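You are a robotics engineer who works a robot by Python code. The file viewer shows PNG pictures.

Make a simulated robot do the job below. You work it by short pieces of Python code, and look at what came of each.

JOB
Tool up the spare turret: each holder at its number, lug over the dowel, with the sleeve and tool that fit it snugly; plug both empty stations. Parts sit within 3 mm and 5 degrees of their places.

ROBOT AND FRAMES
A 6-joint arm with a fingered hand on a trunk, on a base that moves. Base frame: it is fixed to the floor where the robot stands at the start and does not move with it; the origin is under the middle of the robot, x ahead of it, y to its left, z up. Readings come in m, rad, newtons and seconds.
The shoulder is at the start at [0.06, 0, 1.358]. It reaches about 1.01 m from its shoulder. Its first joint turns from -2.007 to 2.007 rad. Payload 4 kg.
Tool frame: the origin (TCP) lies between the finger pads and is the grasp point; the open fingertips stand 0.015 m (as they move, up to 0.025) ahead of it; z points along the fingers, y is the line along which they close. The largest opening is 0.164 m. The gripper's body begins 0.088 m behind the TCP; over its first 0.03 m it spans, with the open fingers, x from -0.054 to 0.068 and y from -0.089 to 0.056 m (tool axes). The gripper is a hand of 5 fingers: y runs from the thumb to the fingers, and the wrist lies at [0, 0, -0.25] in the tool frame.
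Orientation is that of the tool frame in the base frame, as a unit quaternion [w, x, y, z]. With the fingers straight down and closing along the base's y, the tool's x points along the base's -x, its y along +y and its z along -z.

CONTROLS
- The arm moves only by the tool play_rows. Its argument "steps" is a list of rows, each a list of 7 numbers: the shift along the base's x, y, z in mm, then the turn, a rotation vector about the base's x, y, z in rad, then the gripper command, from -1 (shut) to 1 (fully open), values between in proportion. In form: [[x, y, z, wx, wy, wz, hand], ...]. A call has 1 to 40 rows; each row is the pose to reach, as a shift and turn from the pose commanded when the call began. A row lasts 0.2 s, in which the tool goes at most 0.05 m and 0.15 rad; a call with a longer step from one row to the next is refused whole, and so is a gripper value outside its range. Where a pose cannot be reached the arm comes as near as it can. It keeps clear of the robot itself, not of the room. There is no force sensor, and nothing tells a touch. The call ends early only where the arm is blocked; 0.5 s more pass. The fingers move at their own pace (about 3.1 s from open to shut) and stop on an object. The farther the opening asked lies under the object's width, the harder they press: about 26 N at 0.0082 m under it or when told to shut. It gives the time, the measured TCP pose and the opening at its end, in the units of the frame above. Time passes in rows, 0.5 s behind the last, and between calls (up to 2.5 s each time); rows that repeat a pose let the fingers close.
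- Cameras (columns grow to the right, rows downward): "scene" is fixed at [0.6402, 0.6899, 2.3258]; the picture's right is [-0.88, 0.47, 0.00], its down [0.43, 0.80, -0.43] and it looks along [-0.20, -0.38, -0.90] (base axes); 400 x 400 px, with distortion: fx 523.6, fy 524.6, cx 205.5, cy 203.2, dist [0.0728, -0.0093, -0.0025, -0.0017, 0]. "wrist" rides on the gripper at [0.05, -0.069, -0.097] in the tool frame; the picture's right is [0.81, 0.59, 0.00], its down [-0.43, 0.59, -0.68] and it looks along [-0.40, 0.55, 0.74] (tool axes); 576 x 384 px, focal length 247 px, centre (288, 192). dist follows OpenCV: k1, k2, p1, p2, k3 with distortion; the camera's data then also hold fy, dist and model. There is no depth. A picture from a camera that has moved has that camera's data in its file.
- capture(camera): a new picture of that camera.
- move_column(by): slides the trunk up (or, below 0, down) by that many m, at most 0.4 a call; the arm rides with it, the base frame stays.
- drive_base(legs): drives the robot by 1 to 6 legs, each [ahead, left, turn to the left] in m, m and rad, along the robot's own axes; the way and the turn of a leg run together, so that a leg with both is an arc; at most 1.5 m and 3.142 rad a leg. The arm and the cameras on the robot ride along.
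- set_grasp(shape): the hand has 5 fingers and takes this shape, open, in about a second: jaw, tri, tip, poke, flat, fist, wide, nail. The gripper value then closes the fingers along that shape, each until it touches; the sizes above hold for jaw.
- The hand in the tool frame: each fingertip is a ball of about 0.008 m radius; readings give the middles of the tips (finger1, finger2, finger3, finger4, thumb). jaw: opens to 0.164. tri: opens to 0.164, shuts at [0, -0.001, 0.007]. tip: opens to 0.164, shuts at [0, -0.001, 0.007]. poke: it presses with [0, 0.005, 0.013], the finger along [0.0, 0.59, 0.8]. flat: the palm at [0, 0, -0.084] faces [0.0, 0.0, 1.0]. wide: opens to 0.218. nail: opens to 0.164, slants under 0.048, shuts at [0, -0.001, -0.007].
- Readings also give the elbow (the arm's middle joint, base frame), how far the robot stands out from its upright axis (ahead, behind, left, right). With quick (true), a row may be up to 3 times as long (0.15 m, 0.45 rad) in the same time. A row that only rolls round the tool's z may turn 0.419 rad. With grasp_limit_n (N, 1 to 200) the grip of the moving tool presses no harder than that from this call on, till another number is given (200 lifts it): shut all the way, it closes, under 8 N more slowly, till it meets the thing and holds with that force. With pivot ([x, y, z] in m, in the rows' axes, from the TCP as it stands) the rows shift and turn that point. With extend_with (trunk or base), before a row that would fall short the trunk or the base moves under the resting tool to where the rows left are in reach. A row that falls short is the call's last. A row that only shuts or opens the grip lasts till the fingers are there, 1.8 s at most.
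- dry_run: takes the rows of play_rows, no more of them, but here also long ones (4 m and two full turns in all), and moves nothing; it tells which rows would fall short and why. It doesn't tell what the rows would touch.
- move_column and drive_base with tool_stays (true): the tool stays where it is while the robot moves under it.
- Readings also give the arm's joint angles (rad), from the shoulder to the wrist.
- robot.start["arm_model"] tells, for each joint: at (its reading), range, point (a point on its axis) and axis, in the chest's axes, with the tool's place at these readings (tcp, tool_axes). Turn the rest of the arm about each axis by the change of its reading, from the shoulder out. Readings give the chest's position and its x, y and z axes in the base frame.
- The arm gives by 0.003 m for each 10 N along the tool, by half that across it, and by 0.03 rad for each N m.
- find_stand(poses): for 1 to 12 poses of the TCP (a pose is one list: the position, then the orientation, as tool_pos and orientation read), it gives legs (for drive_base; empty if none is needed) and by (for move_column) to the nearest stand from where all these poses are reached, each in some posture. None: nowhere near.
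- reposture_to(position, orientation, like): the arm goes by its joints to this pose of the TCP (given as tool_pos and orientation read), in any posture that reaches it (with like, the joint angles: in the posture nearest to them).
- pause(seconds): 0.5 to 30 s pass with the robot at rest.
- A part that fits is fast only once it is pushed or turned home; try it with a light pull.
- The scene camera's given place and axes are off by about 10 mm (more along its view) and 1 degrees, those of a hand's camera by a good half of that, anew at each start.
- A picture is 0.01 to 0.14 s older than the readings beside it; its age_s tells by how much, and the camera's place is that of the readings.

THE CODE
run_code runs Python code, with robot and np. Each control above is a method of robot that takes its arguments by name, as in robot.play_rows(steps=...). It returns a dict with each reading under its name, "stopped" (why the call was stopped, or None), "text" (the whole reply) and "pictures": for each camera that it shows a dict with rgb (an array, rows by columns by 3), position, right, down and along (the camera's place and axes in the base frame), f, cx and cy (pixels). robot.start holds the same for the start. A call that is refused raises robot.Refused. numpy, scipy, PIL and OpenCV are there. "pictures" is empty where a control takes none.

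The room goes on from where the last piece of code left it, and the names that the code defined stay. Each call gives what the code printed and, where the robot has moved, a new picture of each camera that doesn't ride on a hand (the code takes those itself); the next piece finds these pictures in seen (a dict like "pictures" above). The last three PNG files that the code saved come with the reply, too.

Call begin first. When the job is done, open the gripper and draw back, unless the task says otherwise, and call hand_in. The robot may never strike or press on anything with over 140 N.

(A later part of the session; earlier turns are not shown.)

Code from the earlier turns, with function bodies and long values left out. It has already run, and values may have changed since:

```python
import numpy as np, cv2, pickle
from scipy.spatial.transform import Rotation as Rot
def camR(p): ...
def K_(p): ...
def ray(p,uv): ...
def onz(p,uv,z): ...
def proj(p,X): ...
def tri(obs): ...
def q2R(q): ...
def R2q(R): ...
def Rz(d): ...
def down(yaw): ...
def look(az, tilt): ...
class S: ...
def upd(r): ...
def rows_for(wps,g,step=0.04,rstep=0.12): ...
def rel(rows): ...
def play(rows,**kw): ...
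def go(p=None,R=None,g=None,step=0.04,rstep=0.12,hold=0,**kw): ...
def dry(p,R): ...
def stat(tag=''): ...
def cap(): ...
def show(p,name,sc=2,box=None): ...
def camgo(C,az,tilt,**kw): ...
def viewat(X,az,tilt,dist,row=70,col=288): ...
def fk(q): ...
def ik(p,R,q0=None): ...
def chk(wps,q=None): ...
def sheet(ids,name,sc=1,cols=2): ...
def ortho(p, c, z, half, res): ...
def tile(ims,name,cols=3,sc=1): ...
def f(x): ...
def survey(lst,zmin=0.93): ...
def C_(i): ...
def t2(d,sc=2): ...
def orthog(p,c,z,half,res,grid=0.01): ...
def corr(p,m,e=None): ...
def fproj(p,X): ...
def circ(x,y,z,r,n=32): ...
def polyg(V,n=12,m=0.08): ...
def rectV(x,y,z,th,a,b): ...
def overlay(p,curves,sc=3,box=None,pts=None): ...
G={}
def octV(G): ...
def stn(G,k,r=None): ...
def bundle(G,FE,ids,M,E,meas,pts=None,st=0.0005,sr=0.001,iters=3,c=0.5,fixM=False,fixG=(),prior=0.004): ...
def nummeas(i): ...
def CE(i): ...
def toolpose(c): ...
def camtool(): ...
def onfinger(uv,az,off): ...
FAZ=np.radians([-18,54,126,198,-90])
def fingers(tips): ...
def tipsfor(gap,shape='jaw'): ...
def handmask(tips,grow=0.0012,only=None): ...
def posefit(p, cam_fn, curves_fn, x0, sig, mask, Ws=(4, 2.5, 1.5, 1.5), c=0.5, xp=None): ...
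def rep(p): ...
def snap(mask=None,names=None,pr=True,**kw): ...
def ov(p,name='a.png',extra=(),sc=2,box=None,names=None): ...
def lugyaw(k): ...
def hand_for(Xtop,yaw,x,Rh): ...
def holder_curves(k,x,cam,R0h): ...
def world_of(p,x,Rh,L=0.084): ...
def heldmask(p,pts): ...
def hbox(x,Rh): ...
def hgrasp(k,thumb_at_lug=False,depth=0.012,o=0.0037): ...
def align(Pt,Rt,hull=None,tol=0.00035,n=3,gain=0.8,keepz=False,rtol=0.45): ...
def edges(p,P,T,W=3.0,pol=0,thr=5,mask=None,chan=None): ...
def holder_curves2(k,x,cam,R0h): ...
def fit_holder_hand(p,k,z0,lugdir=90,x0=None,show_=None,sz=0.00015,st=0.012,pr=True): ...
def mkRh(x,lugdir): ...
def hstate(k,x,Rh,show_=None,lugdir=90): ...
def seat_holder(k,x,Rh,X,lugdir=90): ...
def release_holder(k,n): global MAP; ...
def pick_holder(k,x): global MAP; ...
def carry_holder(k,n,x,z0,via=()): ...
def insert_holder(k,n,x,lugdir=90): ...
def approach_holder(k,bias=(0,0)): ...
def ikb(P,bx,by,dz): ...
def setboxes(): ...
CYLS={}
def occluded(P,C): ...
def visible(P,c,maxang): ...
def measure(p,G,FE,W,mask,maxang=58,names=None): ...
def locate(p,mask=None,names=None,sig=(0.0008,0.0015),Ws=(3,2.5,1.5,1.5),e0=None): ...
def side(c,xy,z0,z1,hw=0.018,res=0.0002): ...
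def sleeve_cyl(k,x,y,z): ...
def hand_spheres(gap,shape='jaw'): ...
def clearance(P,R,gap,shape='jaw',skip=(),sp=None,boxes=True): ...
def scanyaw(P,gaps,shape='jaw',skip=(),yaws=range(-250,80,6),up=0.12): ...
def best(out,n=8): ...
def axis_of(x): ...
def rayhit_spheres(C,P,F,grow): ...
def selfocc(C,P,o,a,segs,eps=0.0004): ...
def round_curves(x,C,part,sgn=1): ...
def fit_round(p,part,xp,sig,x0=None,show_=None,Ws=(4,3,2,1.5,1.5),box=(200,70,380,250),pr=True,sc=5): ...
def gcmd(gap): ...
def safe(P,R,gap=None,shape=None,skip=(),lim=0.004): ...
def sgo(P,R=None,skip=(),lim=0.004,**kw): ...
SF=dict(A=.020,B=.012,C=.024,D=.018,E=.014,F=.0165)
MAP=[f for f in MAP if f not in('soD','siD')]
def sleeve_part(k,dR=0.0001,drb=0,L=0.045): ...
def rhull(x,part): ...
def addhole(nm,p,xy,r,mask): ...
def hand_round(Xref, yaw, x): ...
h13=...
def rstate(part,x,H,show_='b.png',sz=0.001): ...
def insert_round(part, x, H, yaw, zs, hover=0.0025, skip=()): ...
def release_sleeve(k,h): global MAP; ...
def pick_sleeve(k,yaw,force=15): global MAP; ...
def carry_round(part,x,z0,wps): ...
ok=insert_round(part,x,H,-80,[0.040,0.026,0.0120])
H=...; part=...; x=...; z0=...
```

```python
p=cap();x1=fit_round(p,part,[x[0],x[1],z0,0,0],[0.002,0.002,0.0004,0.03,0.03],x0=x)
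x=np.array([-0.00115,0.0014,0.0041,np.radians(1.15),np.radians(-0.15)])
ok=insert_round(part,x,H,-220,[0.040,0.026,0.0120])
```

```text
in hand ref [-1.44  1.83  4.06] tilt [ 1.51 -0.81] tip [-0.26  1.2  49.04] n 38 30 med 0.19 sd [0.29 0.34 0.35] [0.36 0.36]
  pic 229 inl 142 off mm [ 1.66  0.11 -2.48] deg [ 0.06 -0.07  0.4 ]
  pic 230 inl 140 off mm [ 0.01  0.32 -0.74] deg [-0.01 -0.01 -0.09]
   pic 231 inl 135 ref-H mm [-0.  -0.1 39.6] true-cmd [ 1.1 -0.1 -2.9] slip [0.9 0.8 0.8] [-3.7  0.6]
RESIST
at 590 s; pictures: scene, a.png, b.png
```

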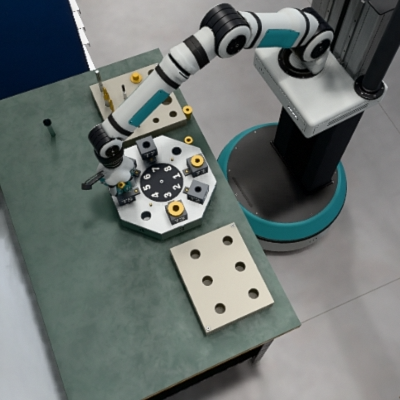

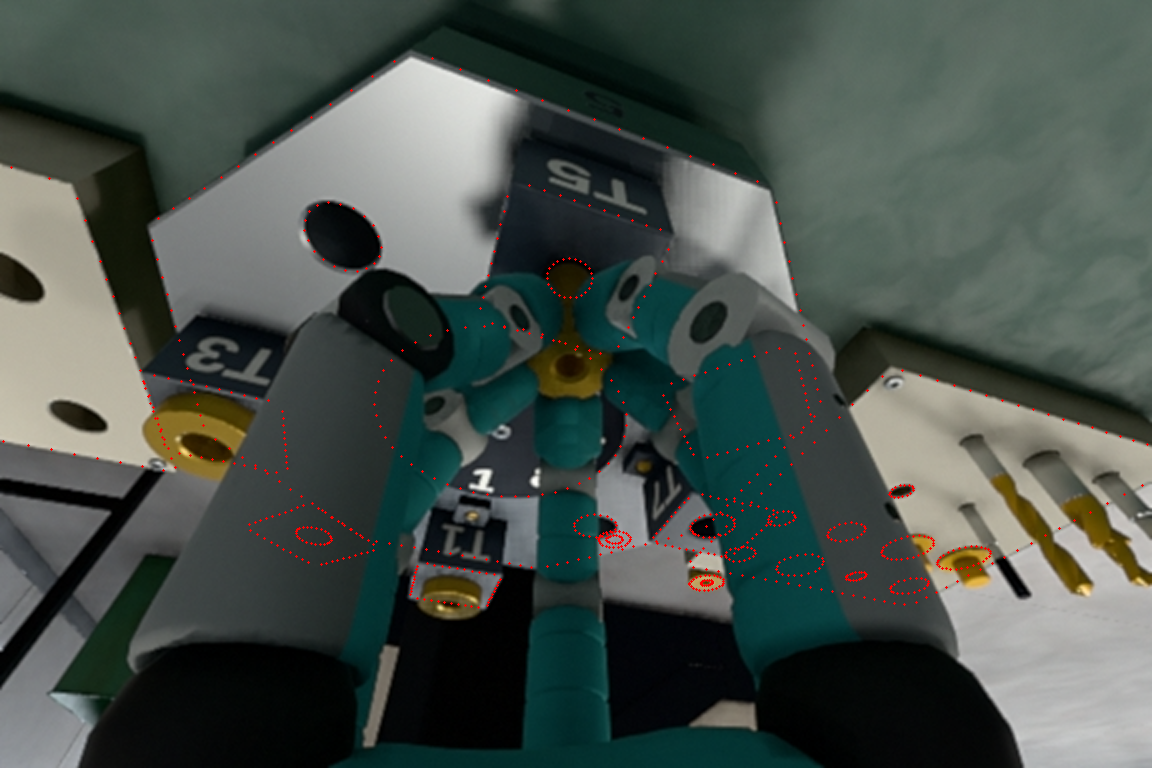

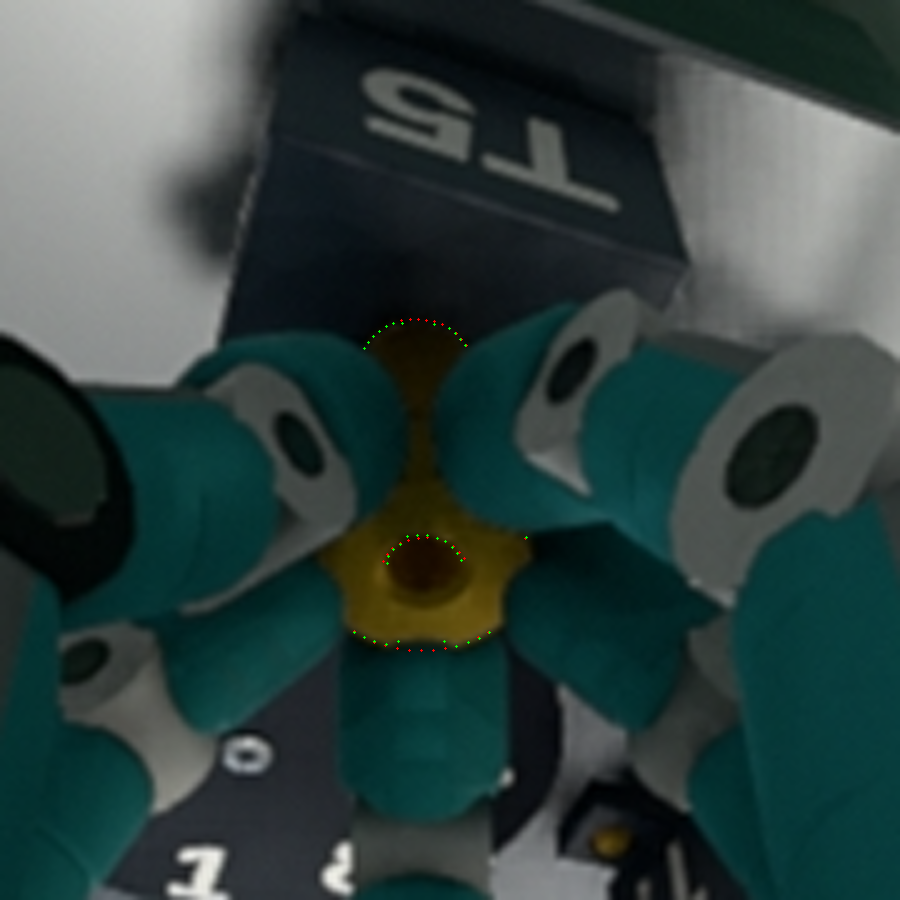

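```python
pt=dict(part,curves=part['curves'][:5]);z=0.0396
for zt in(0.031,0.020,0.012):
    go(S.cp+[0,0,zt-z],step=0.002,hold=1);p,X,x1=rstate(pt,x,H);z=(X-H)[2]
    if z-zt>0.0019 or x1[2]-x[2]<-0.002: print('RESIST');break
```

```text
pic 232 inl 124 ref-H mm [-0.3 -0.  31.7] true-cmd [ 0.8  0.1 -2.2] slip [ 1.2  0.2 -0.2] [-1.5  0.1]
   pic 233 inl 116 ref-H mm [-0.6 -0.3 19.9] true-cmd [ 0.6 -0.2 -2.2] slip [ 1.1  0.3 -0.2] [-1.7  0.1]
   pic 234 inl 108 ref-H mm [-0.6  0.4 12.6] true-cmd [ 0.6  0.4 -1.7] slip [ 0.6  0.5 -0.2] [-0.9  0.2]
at 594 s; pictures: scene, b.png
```

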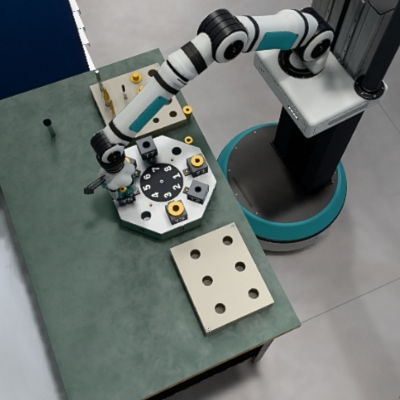

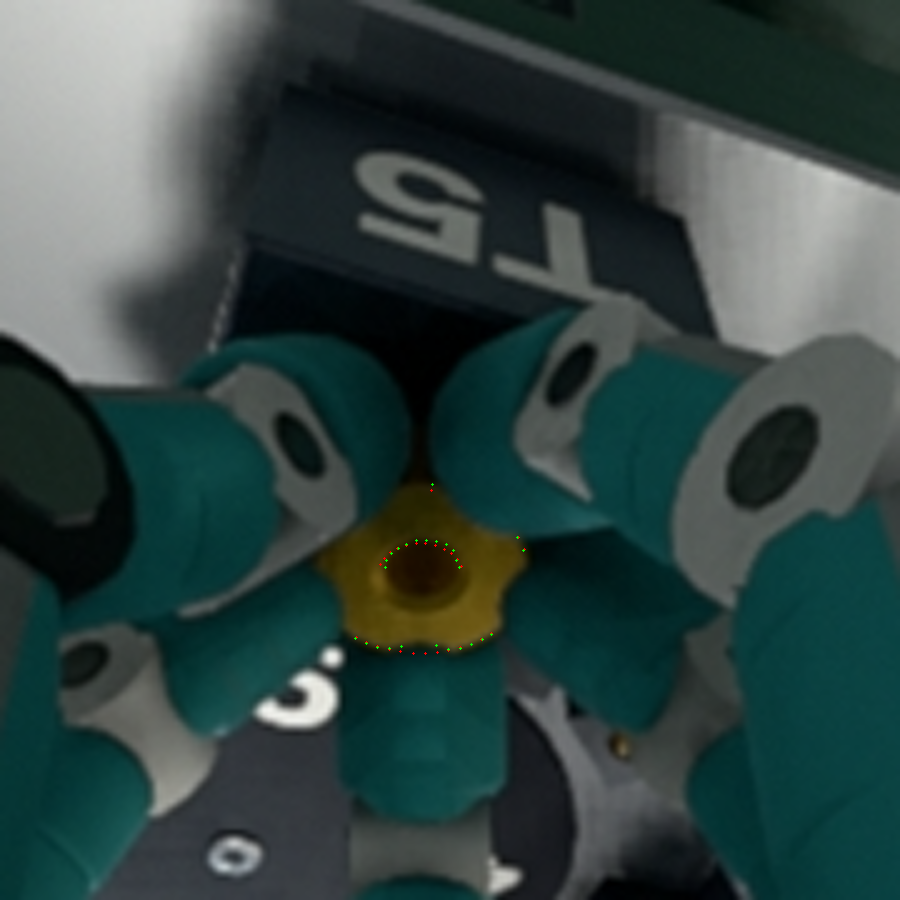

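```python
release_sleeve('B','T5')
sgo([0.33,-0.18,0.99],down(-120))
upd(robot.set_grasp(shape='tri'))
for F_ in(5,8,12,20):
    go(g=-0.6,hold=1,grasp_limit_n=F_);go(g=-1,hold=6);print(F_,S.gap,(np.array(S.r['fingertips'])*1000).round(0).astype(int).tolist())
    upd(robot.pause(seconds=3));print(F_,S.gap,(np.array(S.r['fingertips'])*1000).round(0).astype(int).tolist())
go(g=-0.5,hold=2);print((np.array(S.r['fingertips'])*1000).round(0).astype(int).tolist())
```

```text
5 0.0003 [[94, -30, 3], [6, 6, 9], [-8, 6, 8], [-99, -32, 0], [0, -5, 7]]
5 0.0003 [[94, -30, 3], [6, 6, 9], [-8, 6, 8], [-93, -30, 3], [0, -5, 7]]
8 0.0001 [[94, -30, 3], [6, 5, 6], [-5, 3, 10], [-91, -29, 5], [0, -6, 7]]
8 0.0001 [[89, -29, 5], [6, 5, 6], [-5, 3, 10], [-89, -29, 5], [0, -6, 7]]
12 0.0 [[98, -32, 1], [5, 3, 10], [-6, 4, 9], [-90, -30, 4], [0, -5, 6]]
12 0.0 [[98, -32, 1], [5, 3, 10], [-6, 4, 9], [-89, -29, 5], [0, -5, 6]]
20 0.0 [[90, -29, 6], [6, 3, 7], [-5, 4, 10], [-89, -29, 5], [-1, -4, 5]]
20 0.0 [[90, -29, 6], [6, 3, 7], [-5, 4, 10], [-89, -29, 5], [-1, -4, 5]]
[[110, -36, -8], [17, 23, 6], [-16, 23, 7], [-113, -35, -11], [0, -28, 8]]
at 636 s; pictures: scene
```

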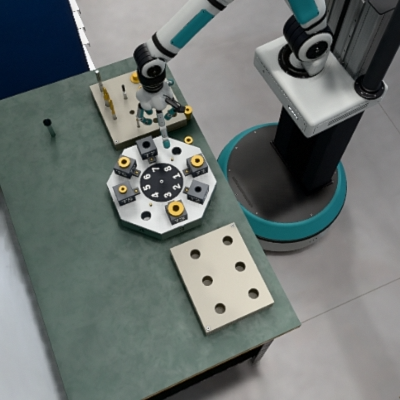

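```python
def tipsfor(gap,shape='jaw'):
    r=np.full(5,gap/2+0.008);z=np.full(5,0.007)
    if shape=='tri': r[[0,3]]=0.119;z[[0,3]]=-0.011
    if shape=='tri1': r[[0,3]]=0.107;z[[0,3]]=-0.002
    if shape=='tri2': r[[0,3]]=0.093;z[[0,3]]=0.006
    return np.c_[r*np.cos(FAZ),r*np.sin(FAZ),z]
def lean(yaw,az,t):  # wrist leans toward azimuth az by t
    a=np.radians(az);return Rot.from_rotvec(np.array([-np.sin(a),np.cos(a),0])*np.radians(t))*down(yaw)
for k,azs,ts in(('F',(175,),(0,4,8,12)),('E',(200,220,240),(14,18,22,26))):
    C=G['s'+k][:3]-[0,0,0.006];res=[]
    spo=hand_spheres(2*SF[k]+0.007,'tri');spc=np.vstack([hand_spheres(2*SF[k],s) for s in('tri1','tri2')])
    for t in ts:
        rr=[]
        for az in azs:
            for yaw in range(-270,80,5):
                R=lean(yaw,az,t);P=C-R.apply([0,0,0.007])
                a=min((clearance(P+[0,0,dz],R,0,skip=('s'+k,),sp=spo) for dz in(0,0.015,0.03)),key=lambda t:t[0]);b=clearance(P,R,0,skip=('s'+k,),sp=spc)
                hs=np.round((R.apply(tipsfor(2*SF[k])[[1,2,4]]-[0,0,0.007])[:,2])*1000,1)
                rr.append((round(min(a[0],b[0]+0.004)*1000,1),t,az,yaw,round(a[0]*1000,1),a[1],round(b[0]*1000,1),b[1],hs.tolist()))
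        for r_ in sorted(rr,key=lambda t:-t[0])[:4]: print(k,*r_)
```

```text
F -4.5 0 175 -205 -3.7 stray -8.5 stray [0.0, 0.0, 0.0]
F -4.5 0 175 -200 -2.8 stray -8.5 stray [0.0, 0.0, 0.0]
F -4.5 0 175 10 -3.2 stray -8.5 stray [0.0, 0.0, 0.0]
F -4.5 0 175 15 -3.4 stray -8.5 stray [0.0, 0.0, 0.0]
F -2.3 4 175 -200 -2.3 stray -2.0 stray [0.6, -1.3, 0.4]
F -2.7 4 175 10 -2.7 stray -2.0 stray [-1.3, 0.6, 0.4]
F -3.1 4 175 15 -3.1 stray -2.0 stray [-1.4, 0.5, 0.6]
F -3.5 4 175 -205 -3.5 stray -2.3 stray [0.5, -1.4, 0.6]
F -2.0 8 175 -200 -2.0 stray -0.8 stray [1.2, -2.6, 0.9]
F -2.3 8 175 10 -2.3 stray -1.1 stray [-2.6, 1.2, 0.9]
F -3.1 8 175 15 -3.1 stray -1.9 stray [-2.8, 0.9, 1.2]
F -3.4 8 175 -205 -3.4 stray -2.2 stray [0.9, -2.8, 1.2]
F -1.8 12 175 -200 -1.8 stray -0.6 stray [1.8, -4.0, 1.3]
F -2.1 12 175 10 -2.1 stray -0.9 stray [-4.0, 1.8, 1.3]
F -2.9 12 175 15 -2.9 stray -1.8 stray [-4.2, 1.4, 1.7]
F -3.2 12 175 -205 -3.2 stray -2.1 stray [1.4, -4.2, 1.7]
E -7.7 14 220 -50 -7.7 tur -9.3 stray [4.3, 4.3, -5.3]
E -8.9 14 200 -50 -8.9 tur -7.0 stray [3.0, 5.1, -5.0]
E -9.1 14 200 -245 -9.1 tur -8.5 tur [-4.0, -4.6, 5.3]
E -9.1 14 220 -45 -9.1 tur -7.4 tur [4.0, 4.6, -5.3]
E -6.6 18 220 -245 -6.6 tur -5.2 tur [-6.3, -4.3, 6.6]
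E -6.7 18 200 -50 -6.7 tur -7.0 stray [3.8, 6.5, -6.4]
E -6.9 18 220 -45 -6.9 tur -8.9 stray [5.1, 5.8, -6.8]
E -7.1 18 200 -245 -7.1 tur -5.5 tur [-5.1, -5.8, 6.8]
E -3.1 22 200 -180 3.9 tur -7.1 tur [2.3, -6.8, 2.8]
E -3.1 22 200 -175 6.6 tur -7.1 tur [3.0, -6.4, 2.1]
E -3.1 22 200 35 -1.8 sF -7.1 tur [-6.4, 3.0, 2.1]
E -3.1 22 220 -160 12.6 tur -7.1 tur [2.3, -6.8, 2.8]
E 2.8 26 200 -180 5.2 tur -1.2 tur [2.7, -8.0, 3.3]
E 2.8 26 220 -160 12.9 tur -1.2 tur [2.7, -8.0, 3.3]
E 2.8 26 240 -140 5.2 T1 -1.2 tur [2.7, -8.0, 3.3]
E 2.5 26 200 -185 3.7 tur -1.5 tur [1.8, -8.4, 4.1]
at 636 s; pictures: none, as the robot has not moved
```

```python
for n in range(1,9): CYLS[f'dowel{n}']=[(*stn(G,n,0.088)[:2],0.004,0.824,0.839)]
k='F';R=lean(-200,175,8);C=G['sF'][:3]+[-0.0018,0.0002,-0.0047];P=C-R.apply([0,0,0.007])
print(P,clearance(P,R,2*SF[k]+0.006,'tri',skip=('sF',)),clearance(P,R,2*SF[k],'tri2',skip=('sF',)),chk([(P+[0,0,0.15],R),(P,R)]))
sgo(P+[0,0,0.17],R,g=gcmd(2*SF[k]+0.0075));sgo(P+[0,0,0.05],R,step=0.02,hold=1);p=snap();ov(p,'b.png')
sgo(P+[0,0,0.016]-(p['tp']-p['cp']),R,step=0.01,hold=1,lim=0.002);p=align(P+[0,0,0.016],R,tol=0.0006);ov(p);rep(p)
```

```text
[ 0.1792 -0.2764  0.7976] (np.float64(0.00012913652712805493), 'stray') (np.float64(0.0011331945663164908), 'stray') (array([0.49, 0.52, 0.  , 2.44, 0.76, 0.08, 0.67]), np.float64(0.08), np.float64(0.0))
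pic 235 n 80/64 med 0.25 e [-0.6  0.1  1.9 -0.9  0.8  0.7] sd [0.2 0.2 0.2 1.3 1.4 0.9] | true-cmd [ 1.1 -0.8 -1.4] [-0.01 -0.1   0.09]
  pic 236 inl 56 off mm [-0.09  1.4  -0.3 ] deg [ 0.14 -0.06  0.06]
  pic 237 inl 55 off mm [ 0.43 -0.11  0.33] deg [ 0.07 -0.02  0.03]
pic 237 n 76/55 med 0.24 e [-0.5  0.6 -0.4  0.4  0.5 -0.6] sd [0.2 0.2 0.2 1.3 1.4 0.9] | true-cmd [ 1.5  0.2 -1.3] [ 0.18 -0.06  0.08]
at 643 s; pictures: scene, b.png, a.png
```

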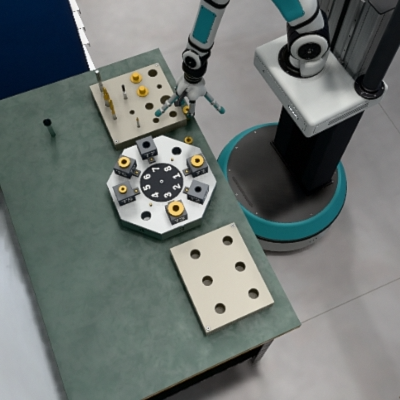

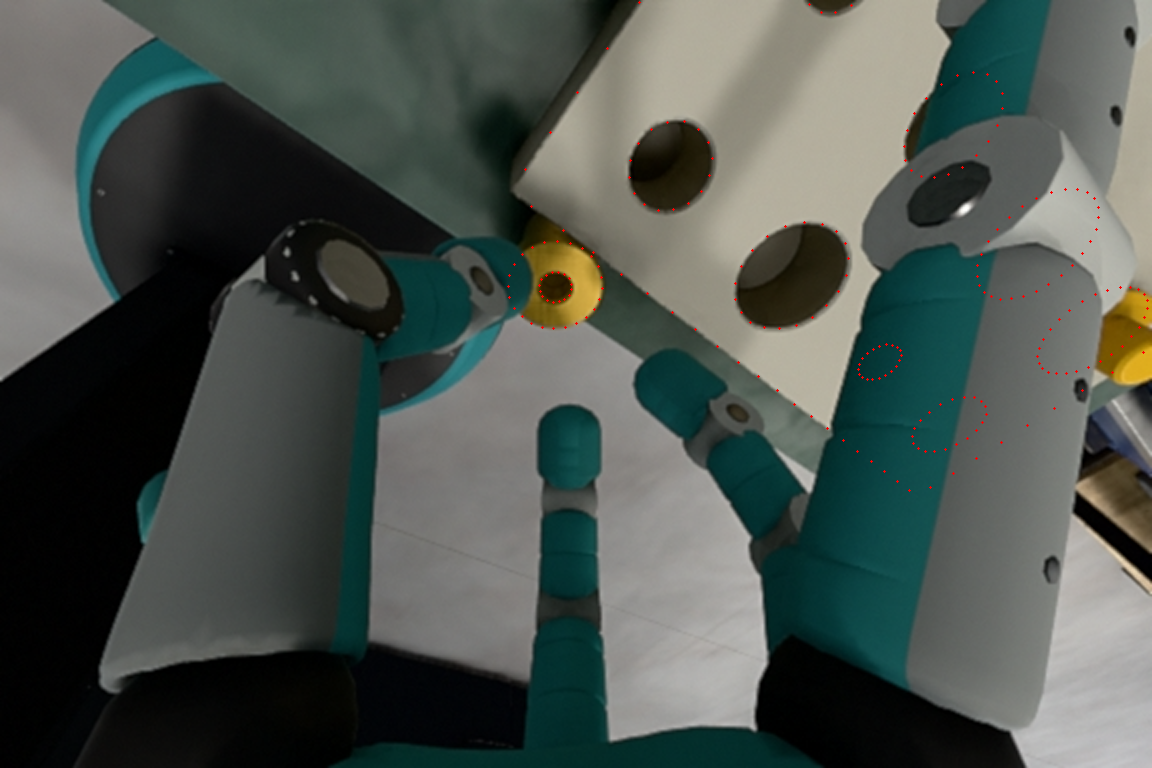

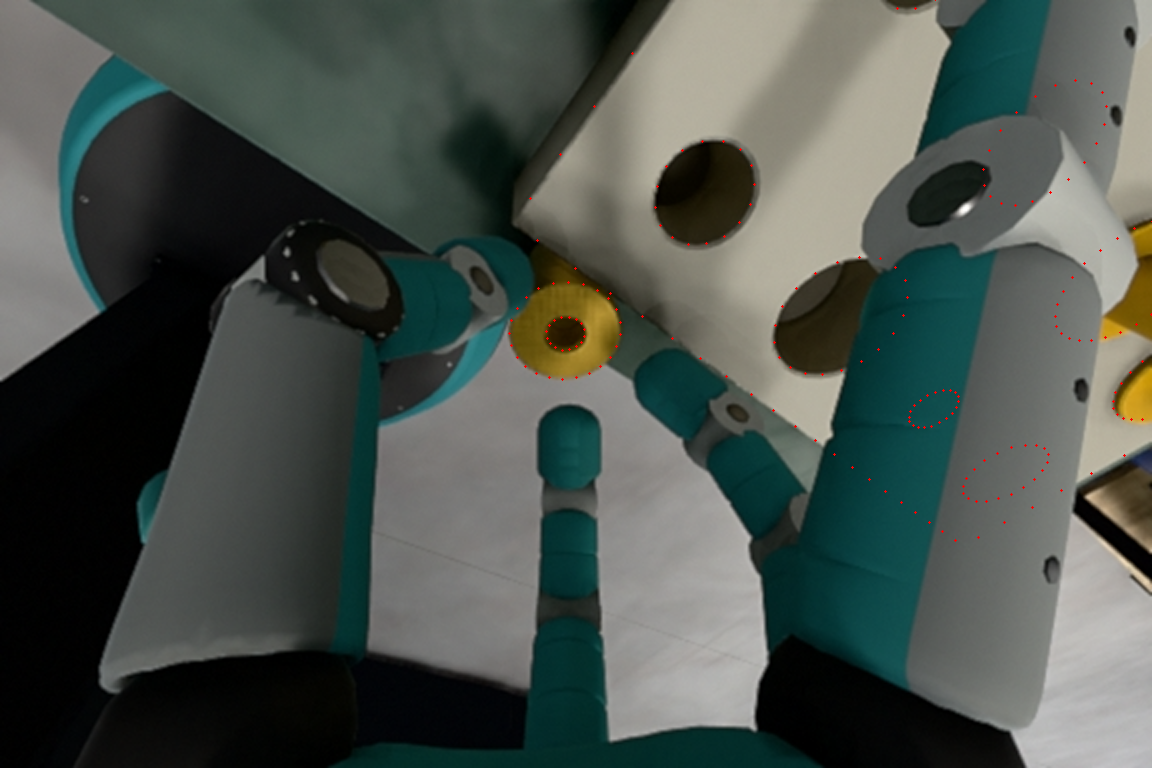

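```python
go(S.cp+[0,0,-0.0163],step=0.003,hold=1);p=align(P,R,n=0);stat();ov(p)
part=sleeve_part('F');ax=p['tR'].inv().apply([0,0,-1]);xp=np.r_[p['tR'].inv().apply(G['sF'][:3]-p['tp']),ax[:2]/ax[2]];print(xp[:3]*1000,np.degrees(xp[3:]))
x=fit_round(p,part,xp,[0.002,0.002,0.001,0.03,0.03],show_='b.png')
```

```text
pic 238 inl 55 off mm [-0.31  0.1  -0.13] deg [ 0.08 -0.01  0.07]
 pos [ 0.1787 -0.2762  0.7964] err mm [ 0.6  0.6 -2.6] rot err deg [ 0.09 -0.1   0.07] gap 0.0402 j [0.504, 0.515, 0.0, 2.436, 0.756, 0.086, 0.665] t 644.9
[ 2.7188 -0.6005  2.5181] [-7.7644  2.1599]
  in hand ref [1.99 0.17 3.53] tilt [-7.11  4.35] tip [-3.54  3.55 48.06] n 74 61 med 0.22 sd [0.16 0.2  0.26] [0.37 0.42]
at 645 s; pictures: scene, a.png, b.png
```

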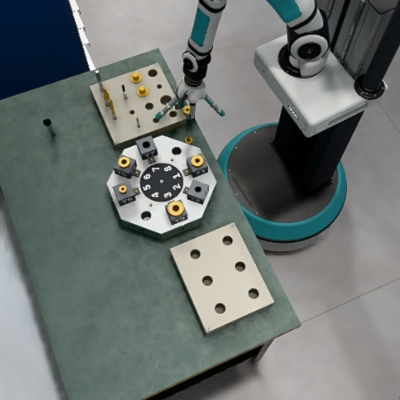

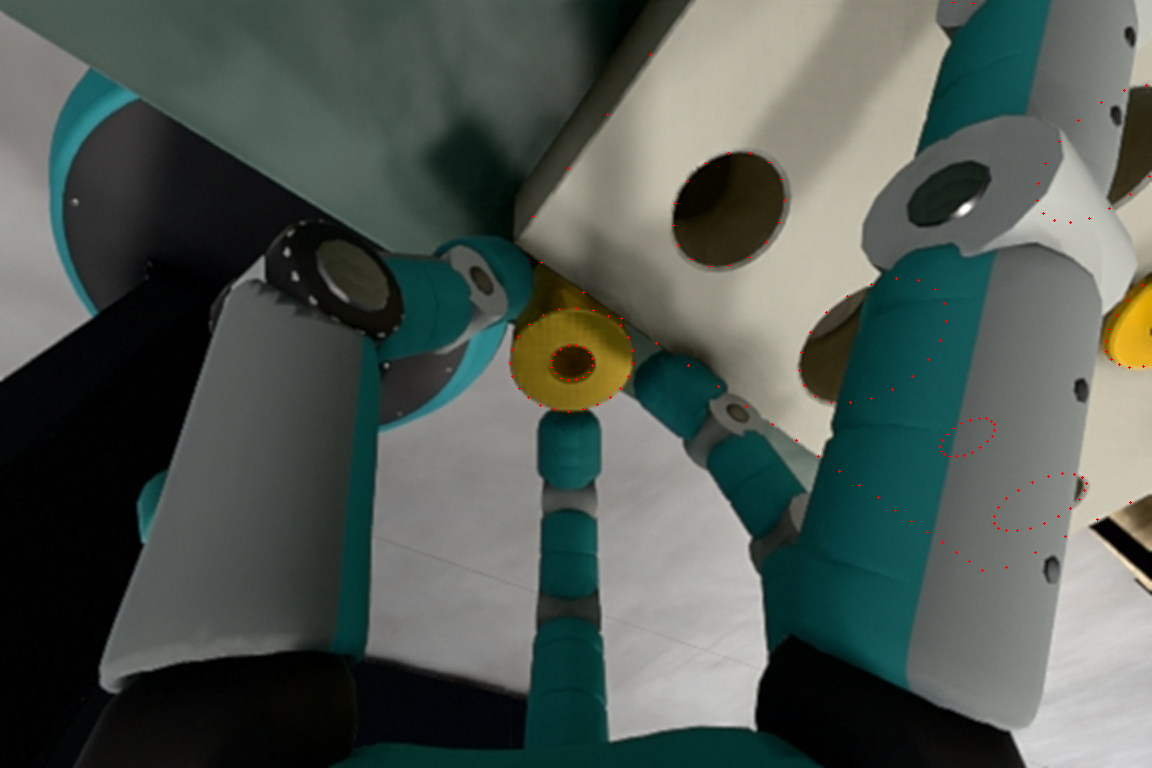

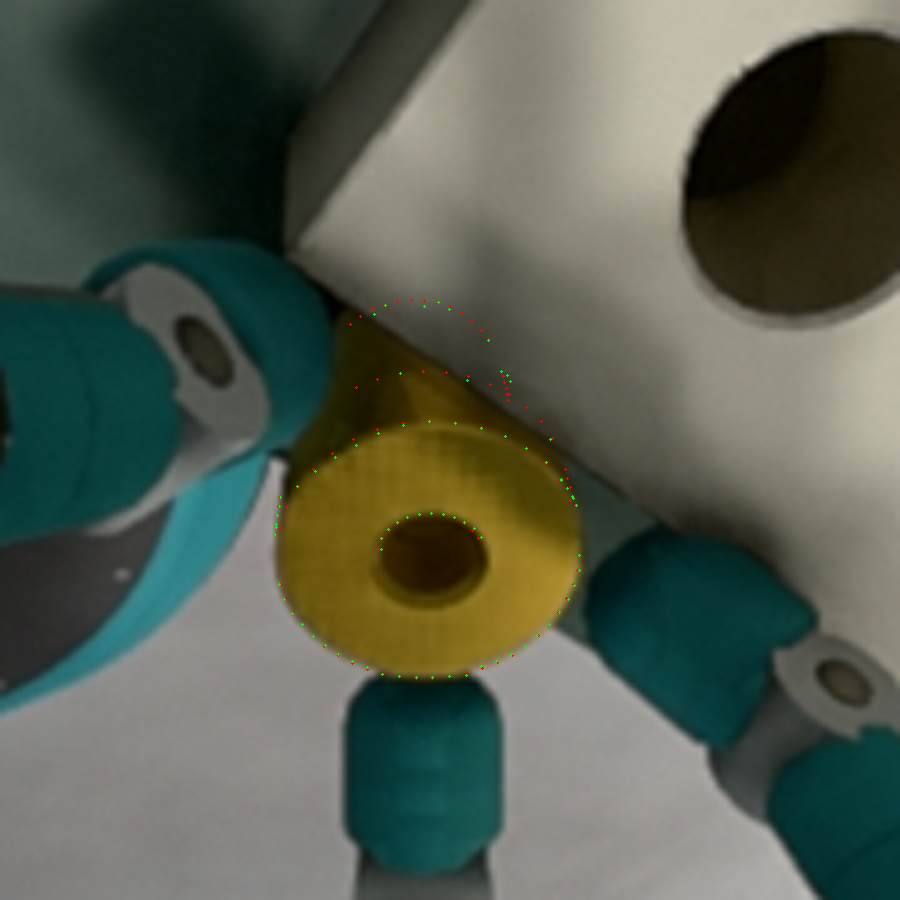

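```python
go(S.cp+[0.0003,0,-0.0008],hold=1)
MAP=[f for f in MAP if f not in('soF','siF')];CYLS.pop('sF')
go(g=-1,hold=1,grasp_limit_n=12);stat();print(S.r['fingertips'])
p=cap();x=fit_round(p,dict(part,curves=part['curves'][:5]),xp+[0,0,-0.0008,0,0],[0.003,0.003,0.001,0.03,0.03],show_='b.png')
go(S.cp+[0,0,0.006],step=0.003,hold=1);stat();p=cap();x=fit_round(p,dict(part,curves=part['curves'][:5]),x,[0.003,0.003,0.001,0.03,0.03],show_='c.png')
```

```text
pos [ 0.1788 -0.2775  0.7974] err mm [ 0.4 -0.7 -0.8] rot err deg [ 0.22 -0.01  0.08] gap 0.0267 j [0.506, 0.518, 0.0, 2.433, 0.766, 0.084, 0.653] t 646.7
[[0.1057, -0.0338, -0.0034], [0.0128, 0.0194, 0.0072], [-0.0118, 0.0154, 0.0067], [-0.1056, -0.0335, -0.0052], [-0.0004, -0.0222, 0.0072]]
  in hand ref [2.86 0.09 1.61] tilt [-8.66  2.29] tip [-3.86  1.87 46.07] n 52 48 med 0.12 sd [0.2  0.3  0.39] [0.8  0.74]
 pos [ 0.1791 -0.2773  0.8025] err mm [ 0.7 -0.5 -1.7] rot err deg [ 0.22 -0.01  0.08] gap 0.0267 j [0.506, 0.501, 0.0, 2.436, 0.66, 0.096, 0.759] t 647.8
  in hand ref [2.61 0.18 1.9 ] tilt [-9.84  2.37] tip [-5.    2.02 46.22] n 56 43 med 0.17 sd [0.2  0.3  0.39] [0.83 0.74]
at 648 s; pictures: scene, b.png, c.png
```

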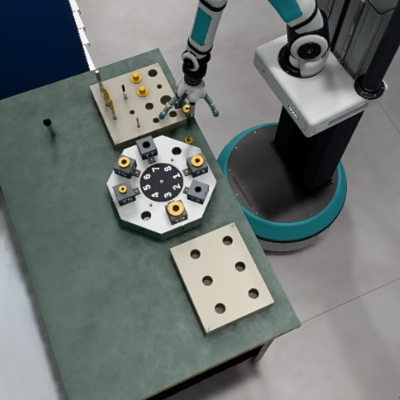

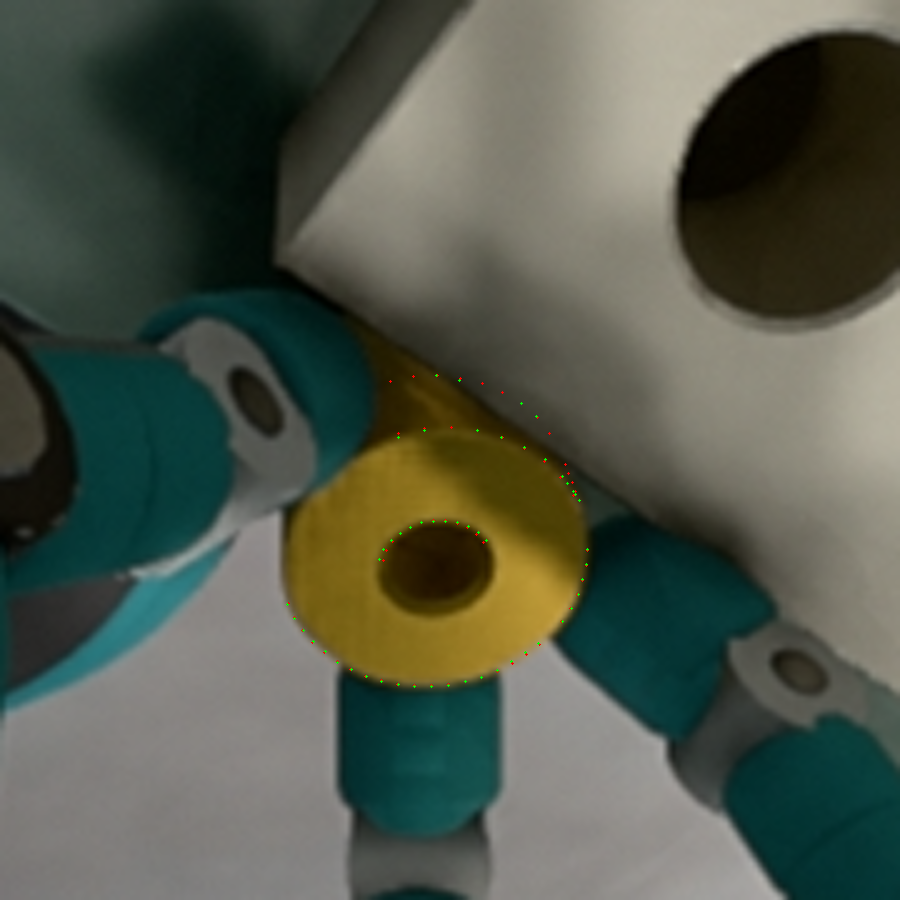

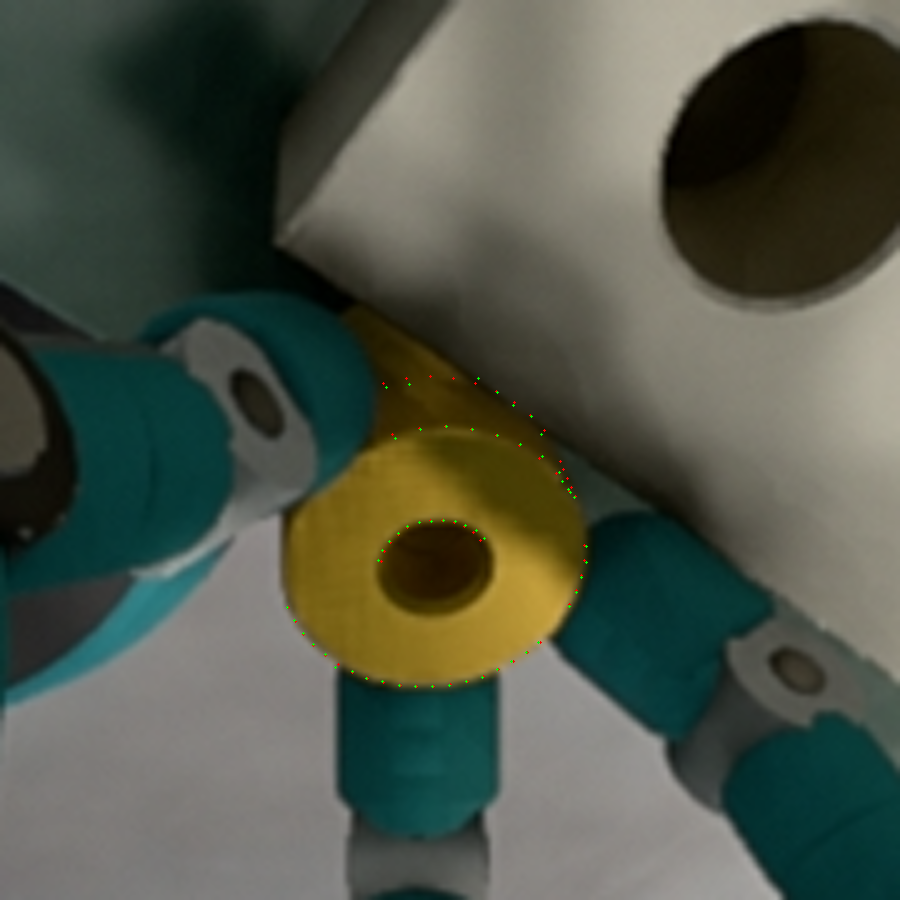

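```python
go(S.cp+[0,0,0.05],step=0.007);go(S.cp+[0.06,0,0.02],step=0.015,hold=1);stat()
p=cap();x=fit_round(p,part,x,[0.003,0.003,0.0007,0.06,0.06],show_='b.png')
go([S.cp[0],S.cp[1],0.96],step=0.025,hold=1);p=cap();x=fit_round(p,part,x,[0.003,0.003,0.0007,0.06,0.06],show_='c.png');print(S.r['fingertips'])
def scanplace(Xref,x,gap,shapes,skip,yaws=range(-270,80,6),up=(0,0.015,0.03,0.05)):
    sp=np.vstack([hand_spheres(gap,s) for s in shapes]+[hand_spheres(gap+0.008,shapes[0])]);out=[]
    for y in yaws:
        P,R=hand_round(Xref,y,x);c=min((clearance(P+[0,0,dz],R,0,skip=skip,sp=sp) for dz in up),key=lambda t:t[0]);out.append((y,round(float(c[0])*1000,1),c[1]))
    return out
H=G['T7'][:3].copy();print([o for o in scanplace(H+[0,0,0.015],x,0.033,('tri','tri2'),('T7',)) if o[1]>8])
```

```text
pos [ 0.239  -0.2784  0.8734] err mm [ 0.6 -1.6 -0.8] rot err deg [ 0.22 -0.01  0.08] gap 0.0271 j [0.429, 0.358, 0.0, 2.316, 0.147, 0.339, 1.356] t 651.5
  in hand ref [1.95 1.92 2.13] tilt [-5.11 -3.49] tip [-2.04 -0.81 46.87] n 60 50 med 0.32 sd [0.21 0.37 0.31] [0.26 0.45]
  in hand ref [2.73 0.49 1.87] tilt [-6.74  0.59] tip [-2.53  0.95 46.56] n 69 57 med 0.17 sd [0.16 0.26 0.26] [0.21 0.29]
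[[0.089, -0.0291, 0.0056], [0.0147, 0.0181, 0.0071], [-0.0104, 0.0159, 0.007], [-0.0892, -0.0291, 0.0042], [0.0001, -0.0219, 0.0062]]
[(-270, 29.3, 'T6'), (-264, 27.7, 'T6'), (-258, 26.4, 'T6'), (-252, 25.4, 'T6'), (-246, 24.8, 'T6'), (-240, 24.9, 'T6'), (-234, 25.4, 'T6'), (-228, 26.6, 'T6'), (-222, 22.2, 'dowel8'), (-216, 15.4, 'T1'), (-210, 14.3, 'T1'), (-204, 13.1, 'T6'), (-156, 15.8, 'sD'), (-150, 23.0, 'T6'), (-144, 30.2, 'T6'), (-138, 35.0, 'dowel7'), (-132, 36.3, 'T6'), (-126, 34.0, 'T6'), (-120, 31.9, 'T6'), (-114, 30.2, 'T6'), (-108, 28.7, 'T6'), (-102, 27.6, 'T6'), (-96, 26.7, 'T6'), (-90, 24.4, 'cen'), (-84, 21.8, 'cen'), (-78, 22.7, 'cen'), (-72, 26.9, 'cen'), (-66, 31.5, 'T6'), (-60, 31.0, 'T6'), (-54, 28.2, 'T6'), (-48, 25.8, 'T6'), (-42, 23.8, 'T6'), (-36, 22.2, 'T6'), (-30, 20.9, 'T6'), (-24, 19.9, 'T6'), (-18, 19.5, 'T6'), (-12, 20.0, 'T6'), (-6, 21.5, 'T6'), (0, 12.6, 'T6'), (66, 13.6, 'T6'), (72, 23.3, 'T6'), (78, 30.2, 'dowel6')]
at 653 s; pictures: scene, b.png, c.png
```

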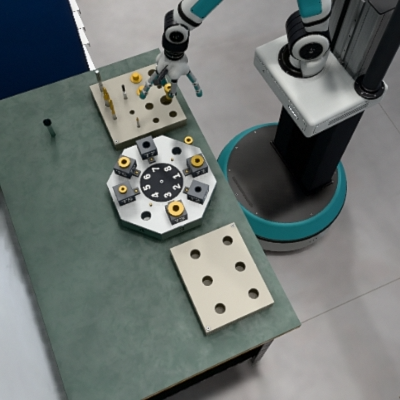

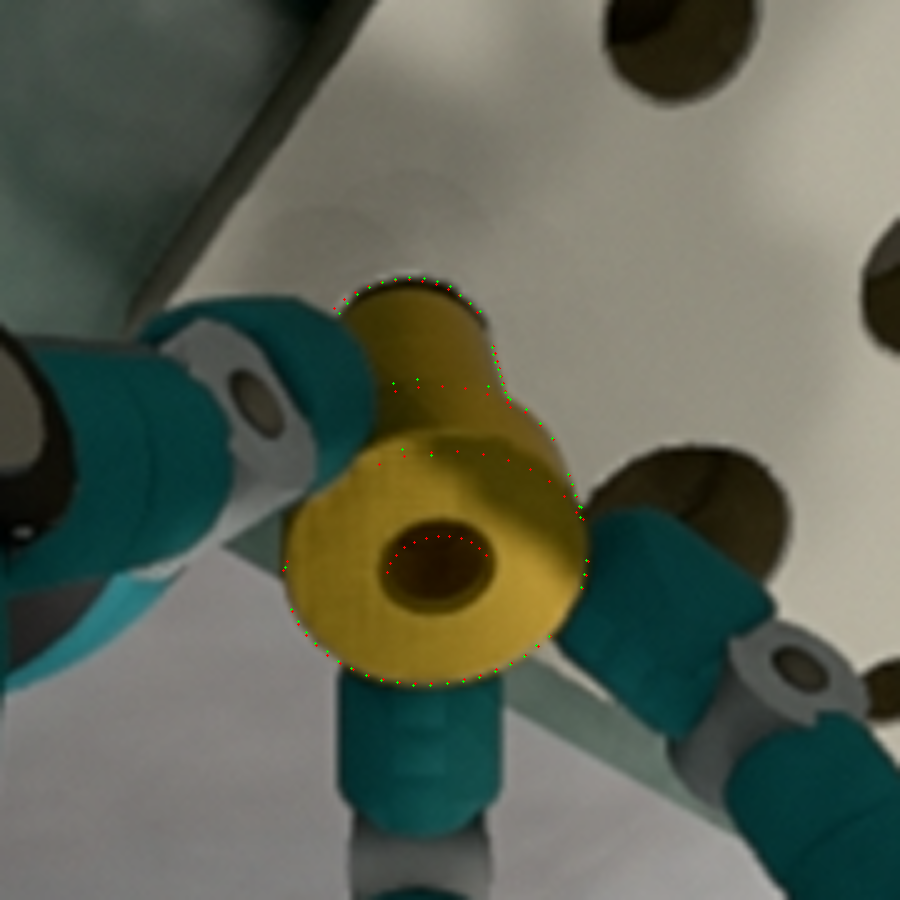

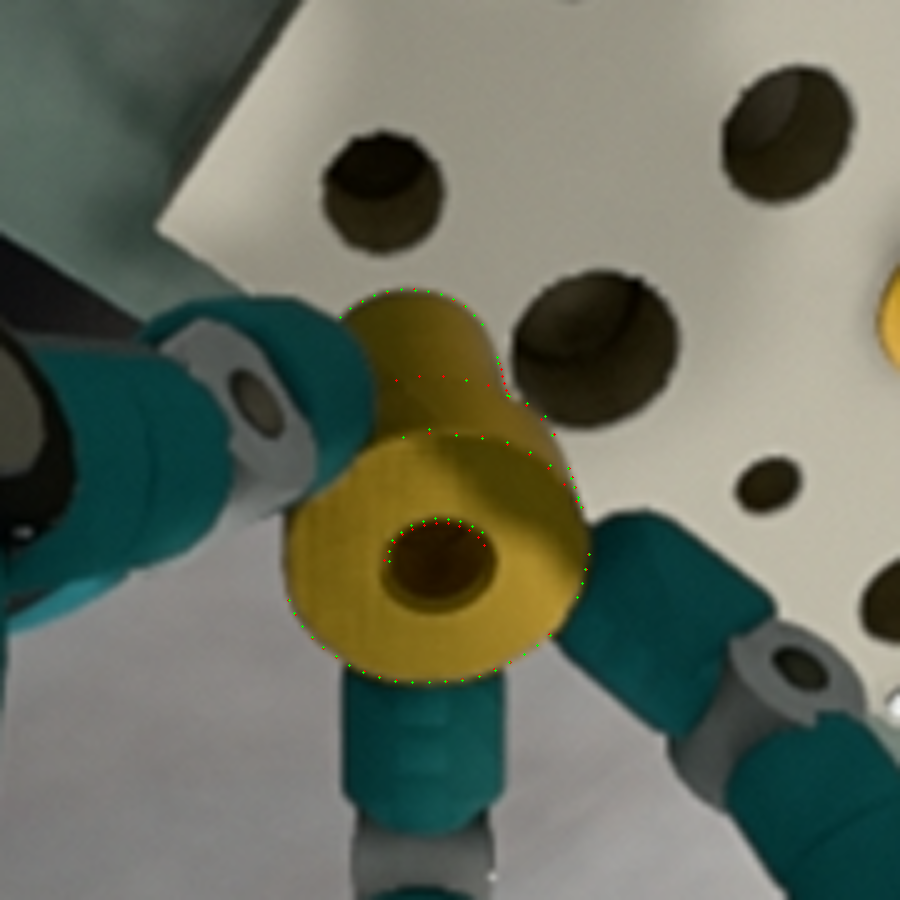

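```python
z0=x[2]
x=carry_round(part,x,z0,[([0.30,-0.23,0.97],-110),([H[0],H[1],0.96],-24),([H[0],H[1],0.93],-24)]);print(x[:3]*1000,np.degrees(x[3:]))
```

```text
in hand ref [ 3.   -0.47  1.56] tilt [-5.98  1.57] tip [-1.67  0.76 46.3 ] n 76 65 med 0.27 sd [0.15 0.24 0.24] [0.2  0.27]
  in hand ref [ 2.75 -0.49  1.26] tilt [-6.54  1.34] tip [-2.36  0.55 45.96] n 70 58 med 0.31 sd [0.16 0.27 0.28] [0.21 0.3 ]
  in hand ref [ 2.7  -0.74  0.89] tilt [-5.89  1.83] tip [-1.9   0.68 45.63] n 73 62 med 0.21 sd [0.14 0.22 0.24] [0.19 0.25]
pic 245 n 147/114 med 0.25 e [-0.1  1.1  0.6 -0.5 -0.8 -0.5] sd [0.2 0.2 0.1 0.6 0.7 0.5] | true-cmd [ 0.2 -1.1 -1.6] [ 0.04  0.19 -0.07]
[ 2.8183 -0.5694  1.2378] [-6.1389  1.581 ]
at 662 s; pictures: scene, b.png, a.png
```

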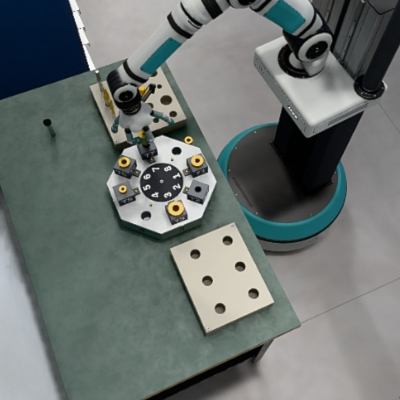

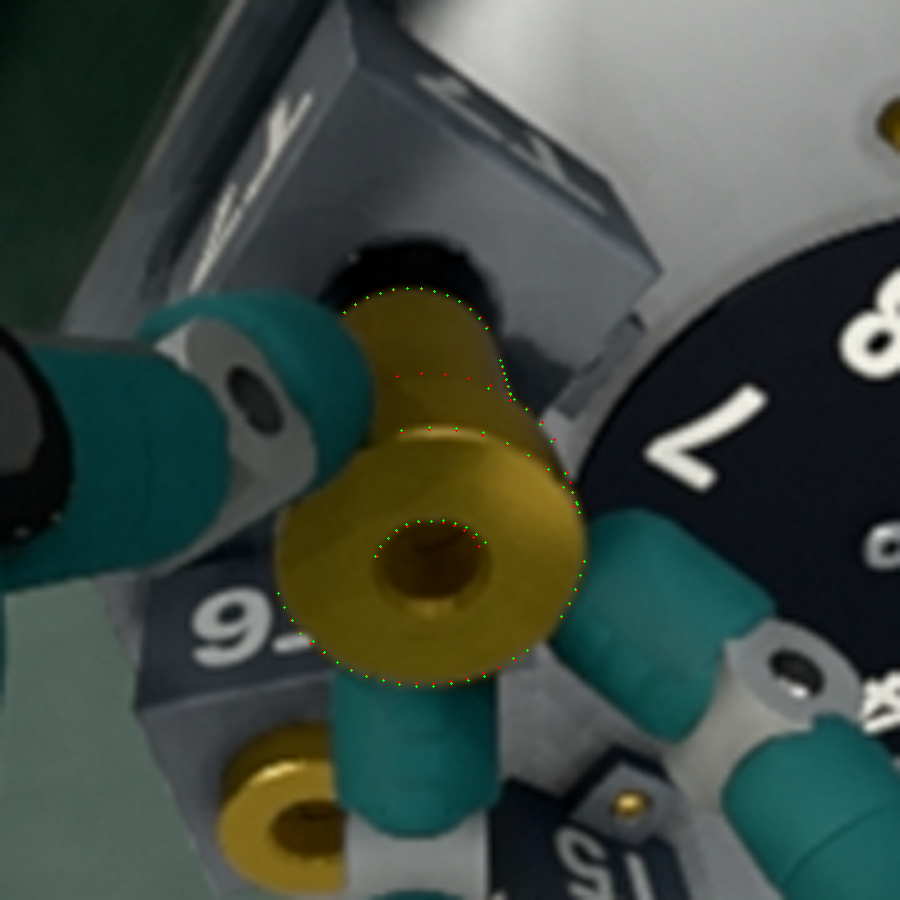

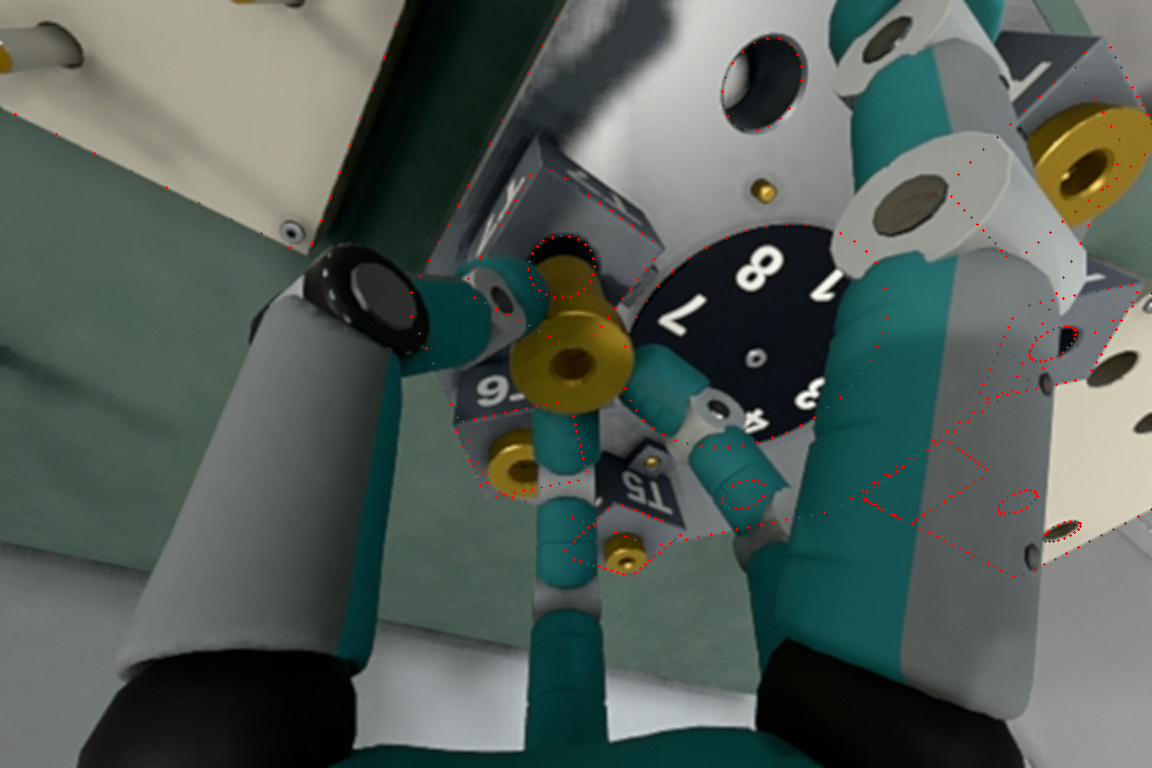

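```python
h13=h13.replace("p,X,x1=rstate(part,x,H);z=","p,X,x1=rstate(dict(part,curves=part['curves'][:part.get('nup',5)]),x,H);z=").replace("np.linalg.norm(x1[3:]-x[3:])>0.06","np.linalg.norm(x1[3:]-x[3:])>0.08");exec(h13)
x=np.array([0.0026,-0.0005,0.0014,*np.radians([-6.4,1.7])])
ok=insert_round(part,x,H,-24,[0.040,0.028,0.0163])
def release_high(k,h):
    global MAP
    go(g=gcmd(2*SF[k]+0.010),hold=3);p=snap();ov(p,'c.png');go(S.cp+[0,0,0.025],step=0.005);go([S.cp[0],S.cp[1],0.97],step=0.03)
    G['s'+k][:3]=G[h][:3]+[0,0,0.0123];CYLS['s'+k]=[sleeve_cyl(k,*G['s'+k][:3])[0]];MAP=[f for f in MAP if f!=h+'b']
if ok: release_high('F','T7')
```

```text
pic 246 inl 105 off mm [ 0.56  0.04 -0.47] deg [-0.27  0.13  0.1 ]
  pic 247 inl 103 off mm [-0.06  0.09 -0.17] deg [-0.25  0.1   0.08]
   pic 248 inl 98 ref-H mm [-0.3 -0.1 39.4] true-cmd [ 0.3 -1.2 -2.7] slip [ 0.2 -0.2 -0.4] [-0.9  1.3]
   pic 249 inl 95 ref-H mm [ 0.3 -0.2 28.3] true-cmd [ 0.9 -1.3 -2.4] slip [ 0.4 -0.3 -0.6] [-0.4  0.3]
   pic 250 inl 74 ref-H mm [ 0.6 -0.6 17.6] true-cmd [ 1.2 -1.7 -1.1] slip [0.4 0.5 0.1] [-0.1  0.3]
pic 251 n 129/111 med 0.24 e [-0.2 -0.5  0.6 -0.   2.1 -2.4] sd [0.1 0.2 0.1 0.7 0.7 0.6] | true-cmd [ 1.3 -1.2 -0.2] [-0.34  0.07  0.17]
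at 673 s; pictures: scene, a.png, b.png, c.png
```

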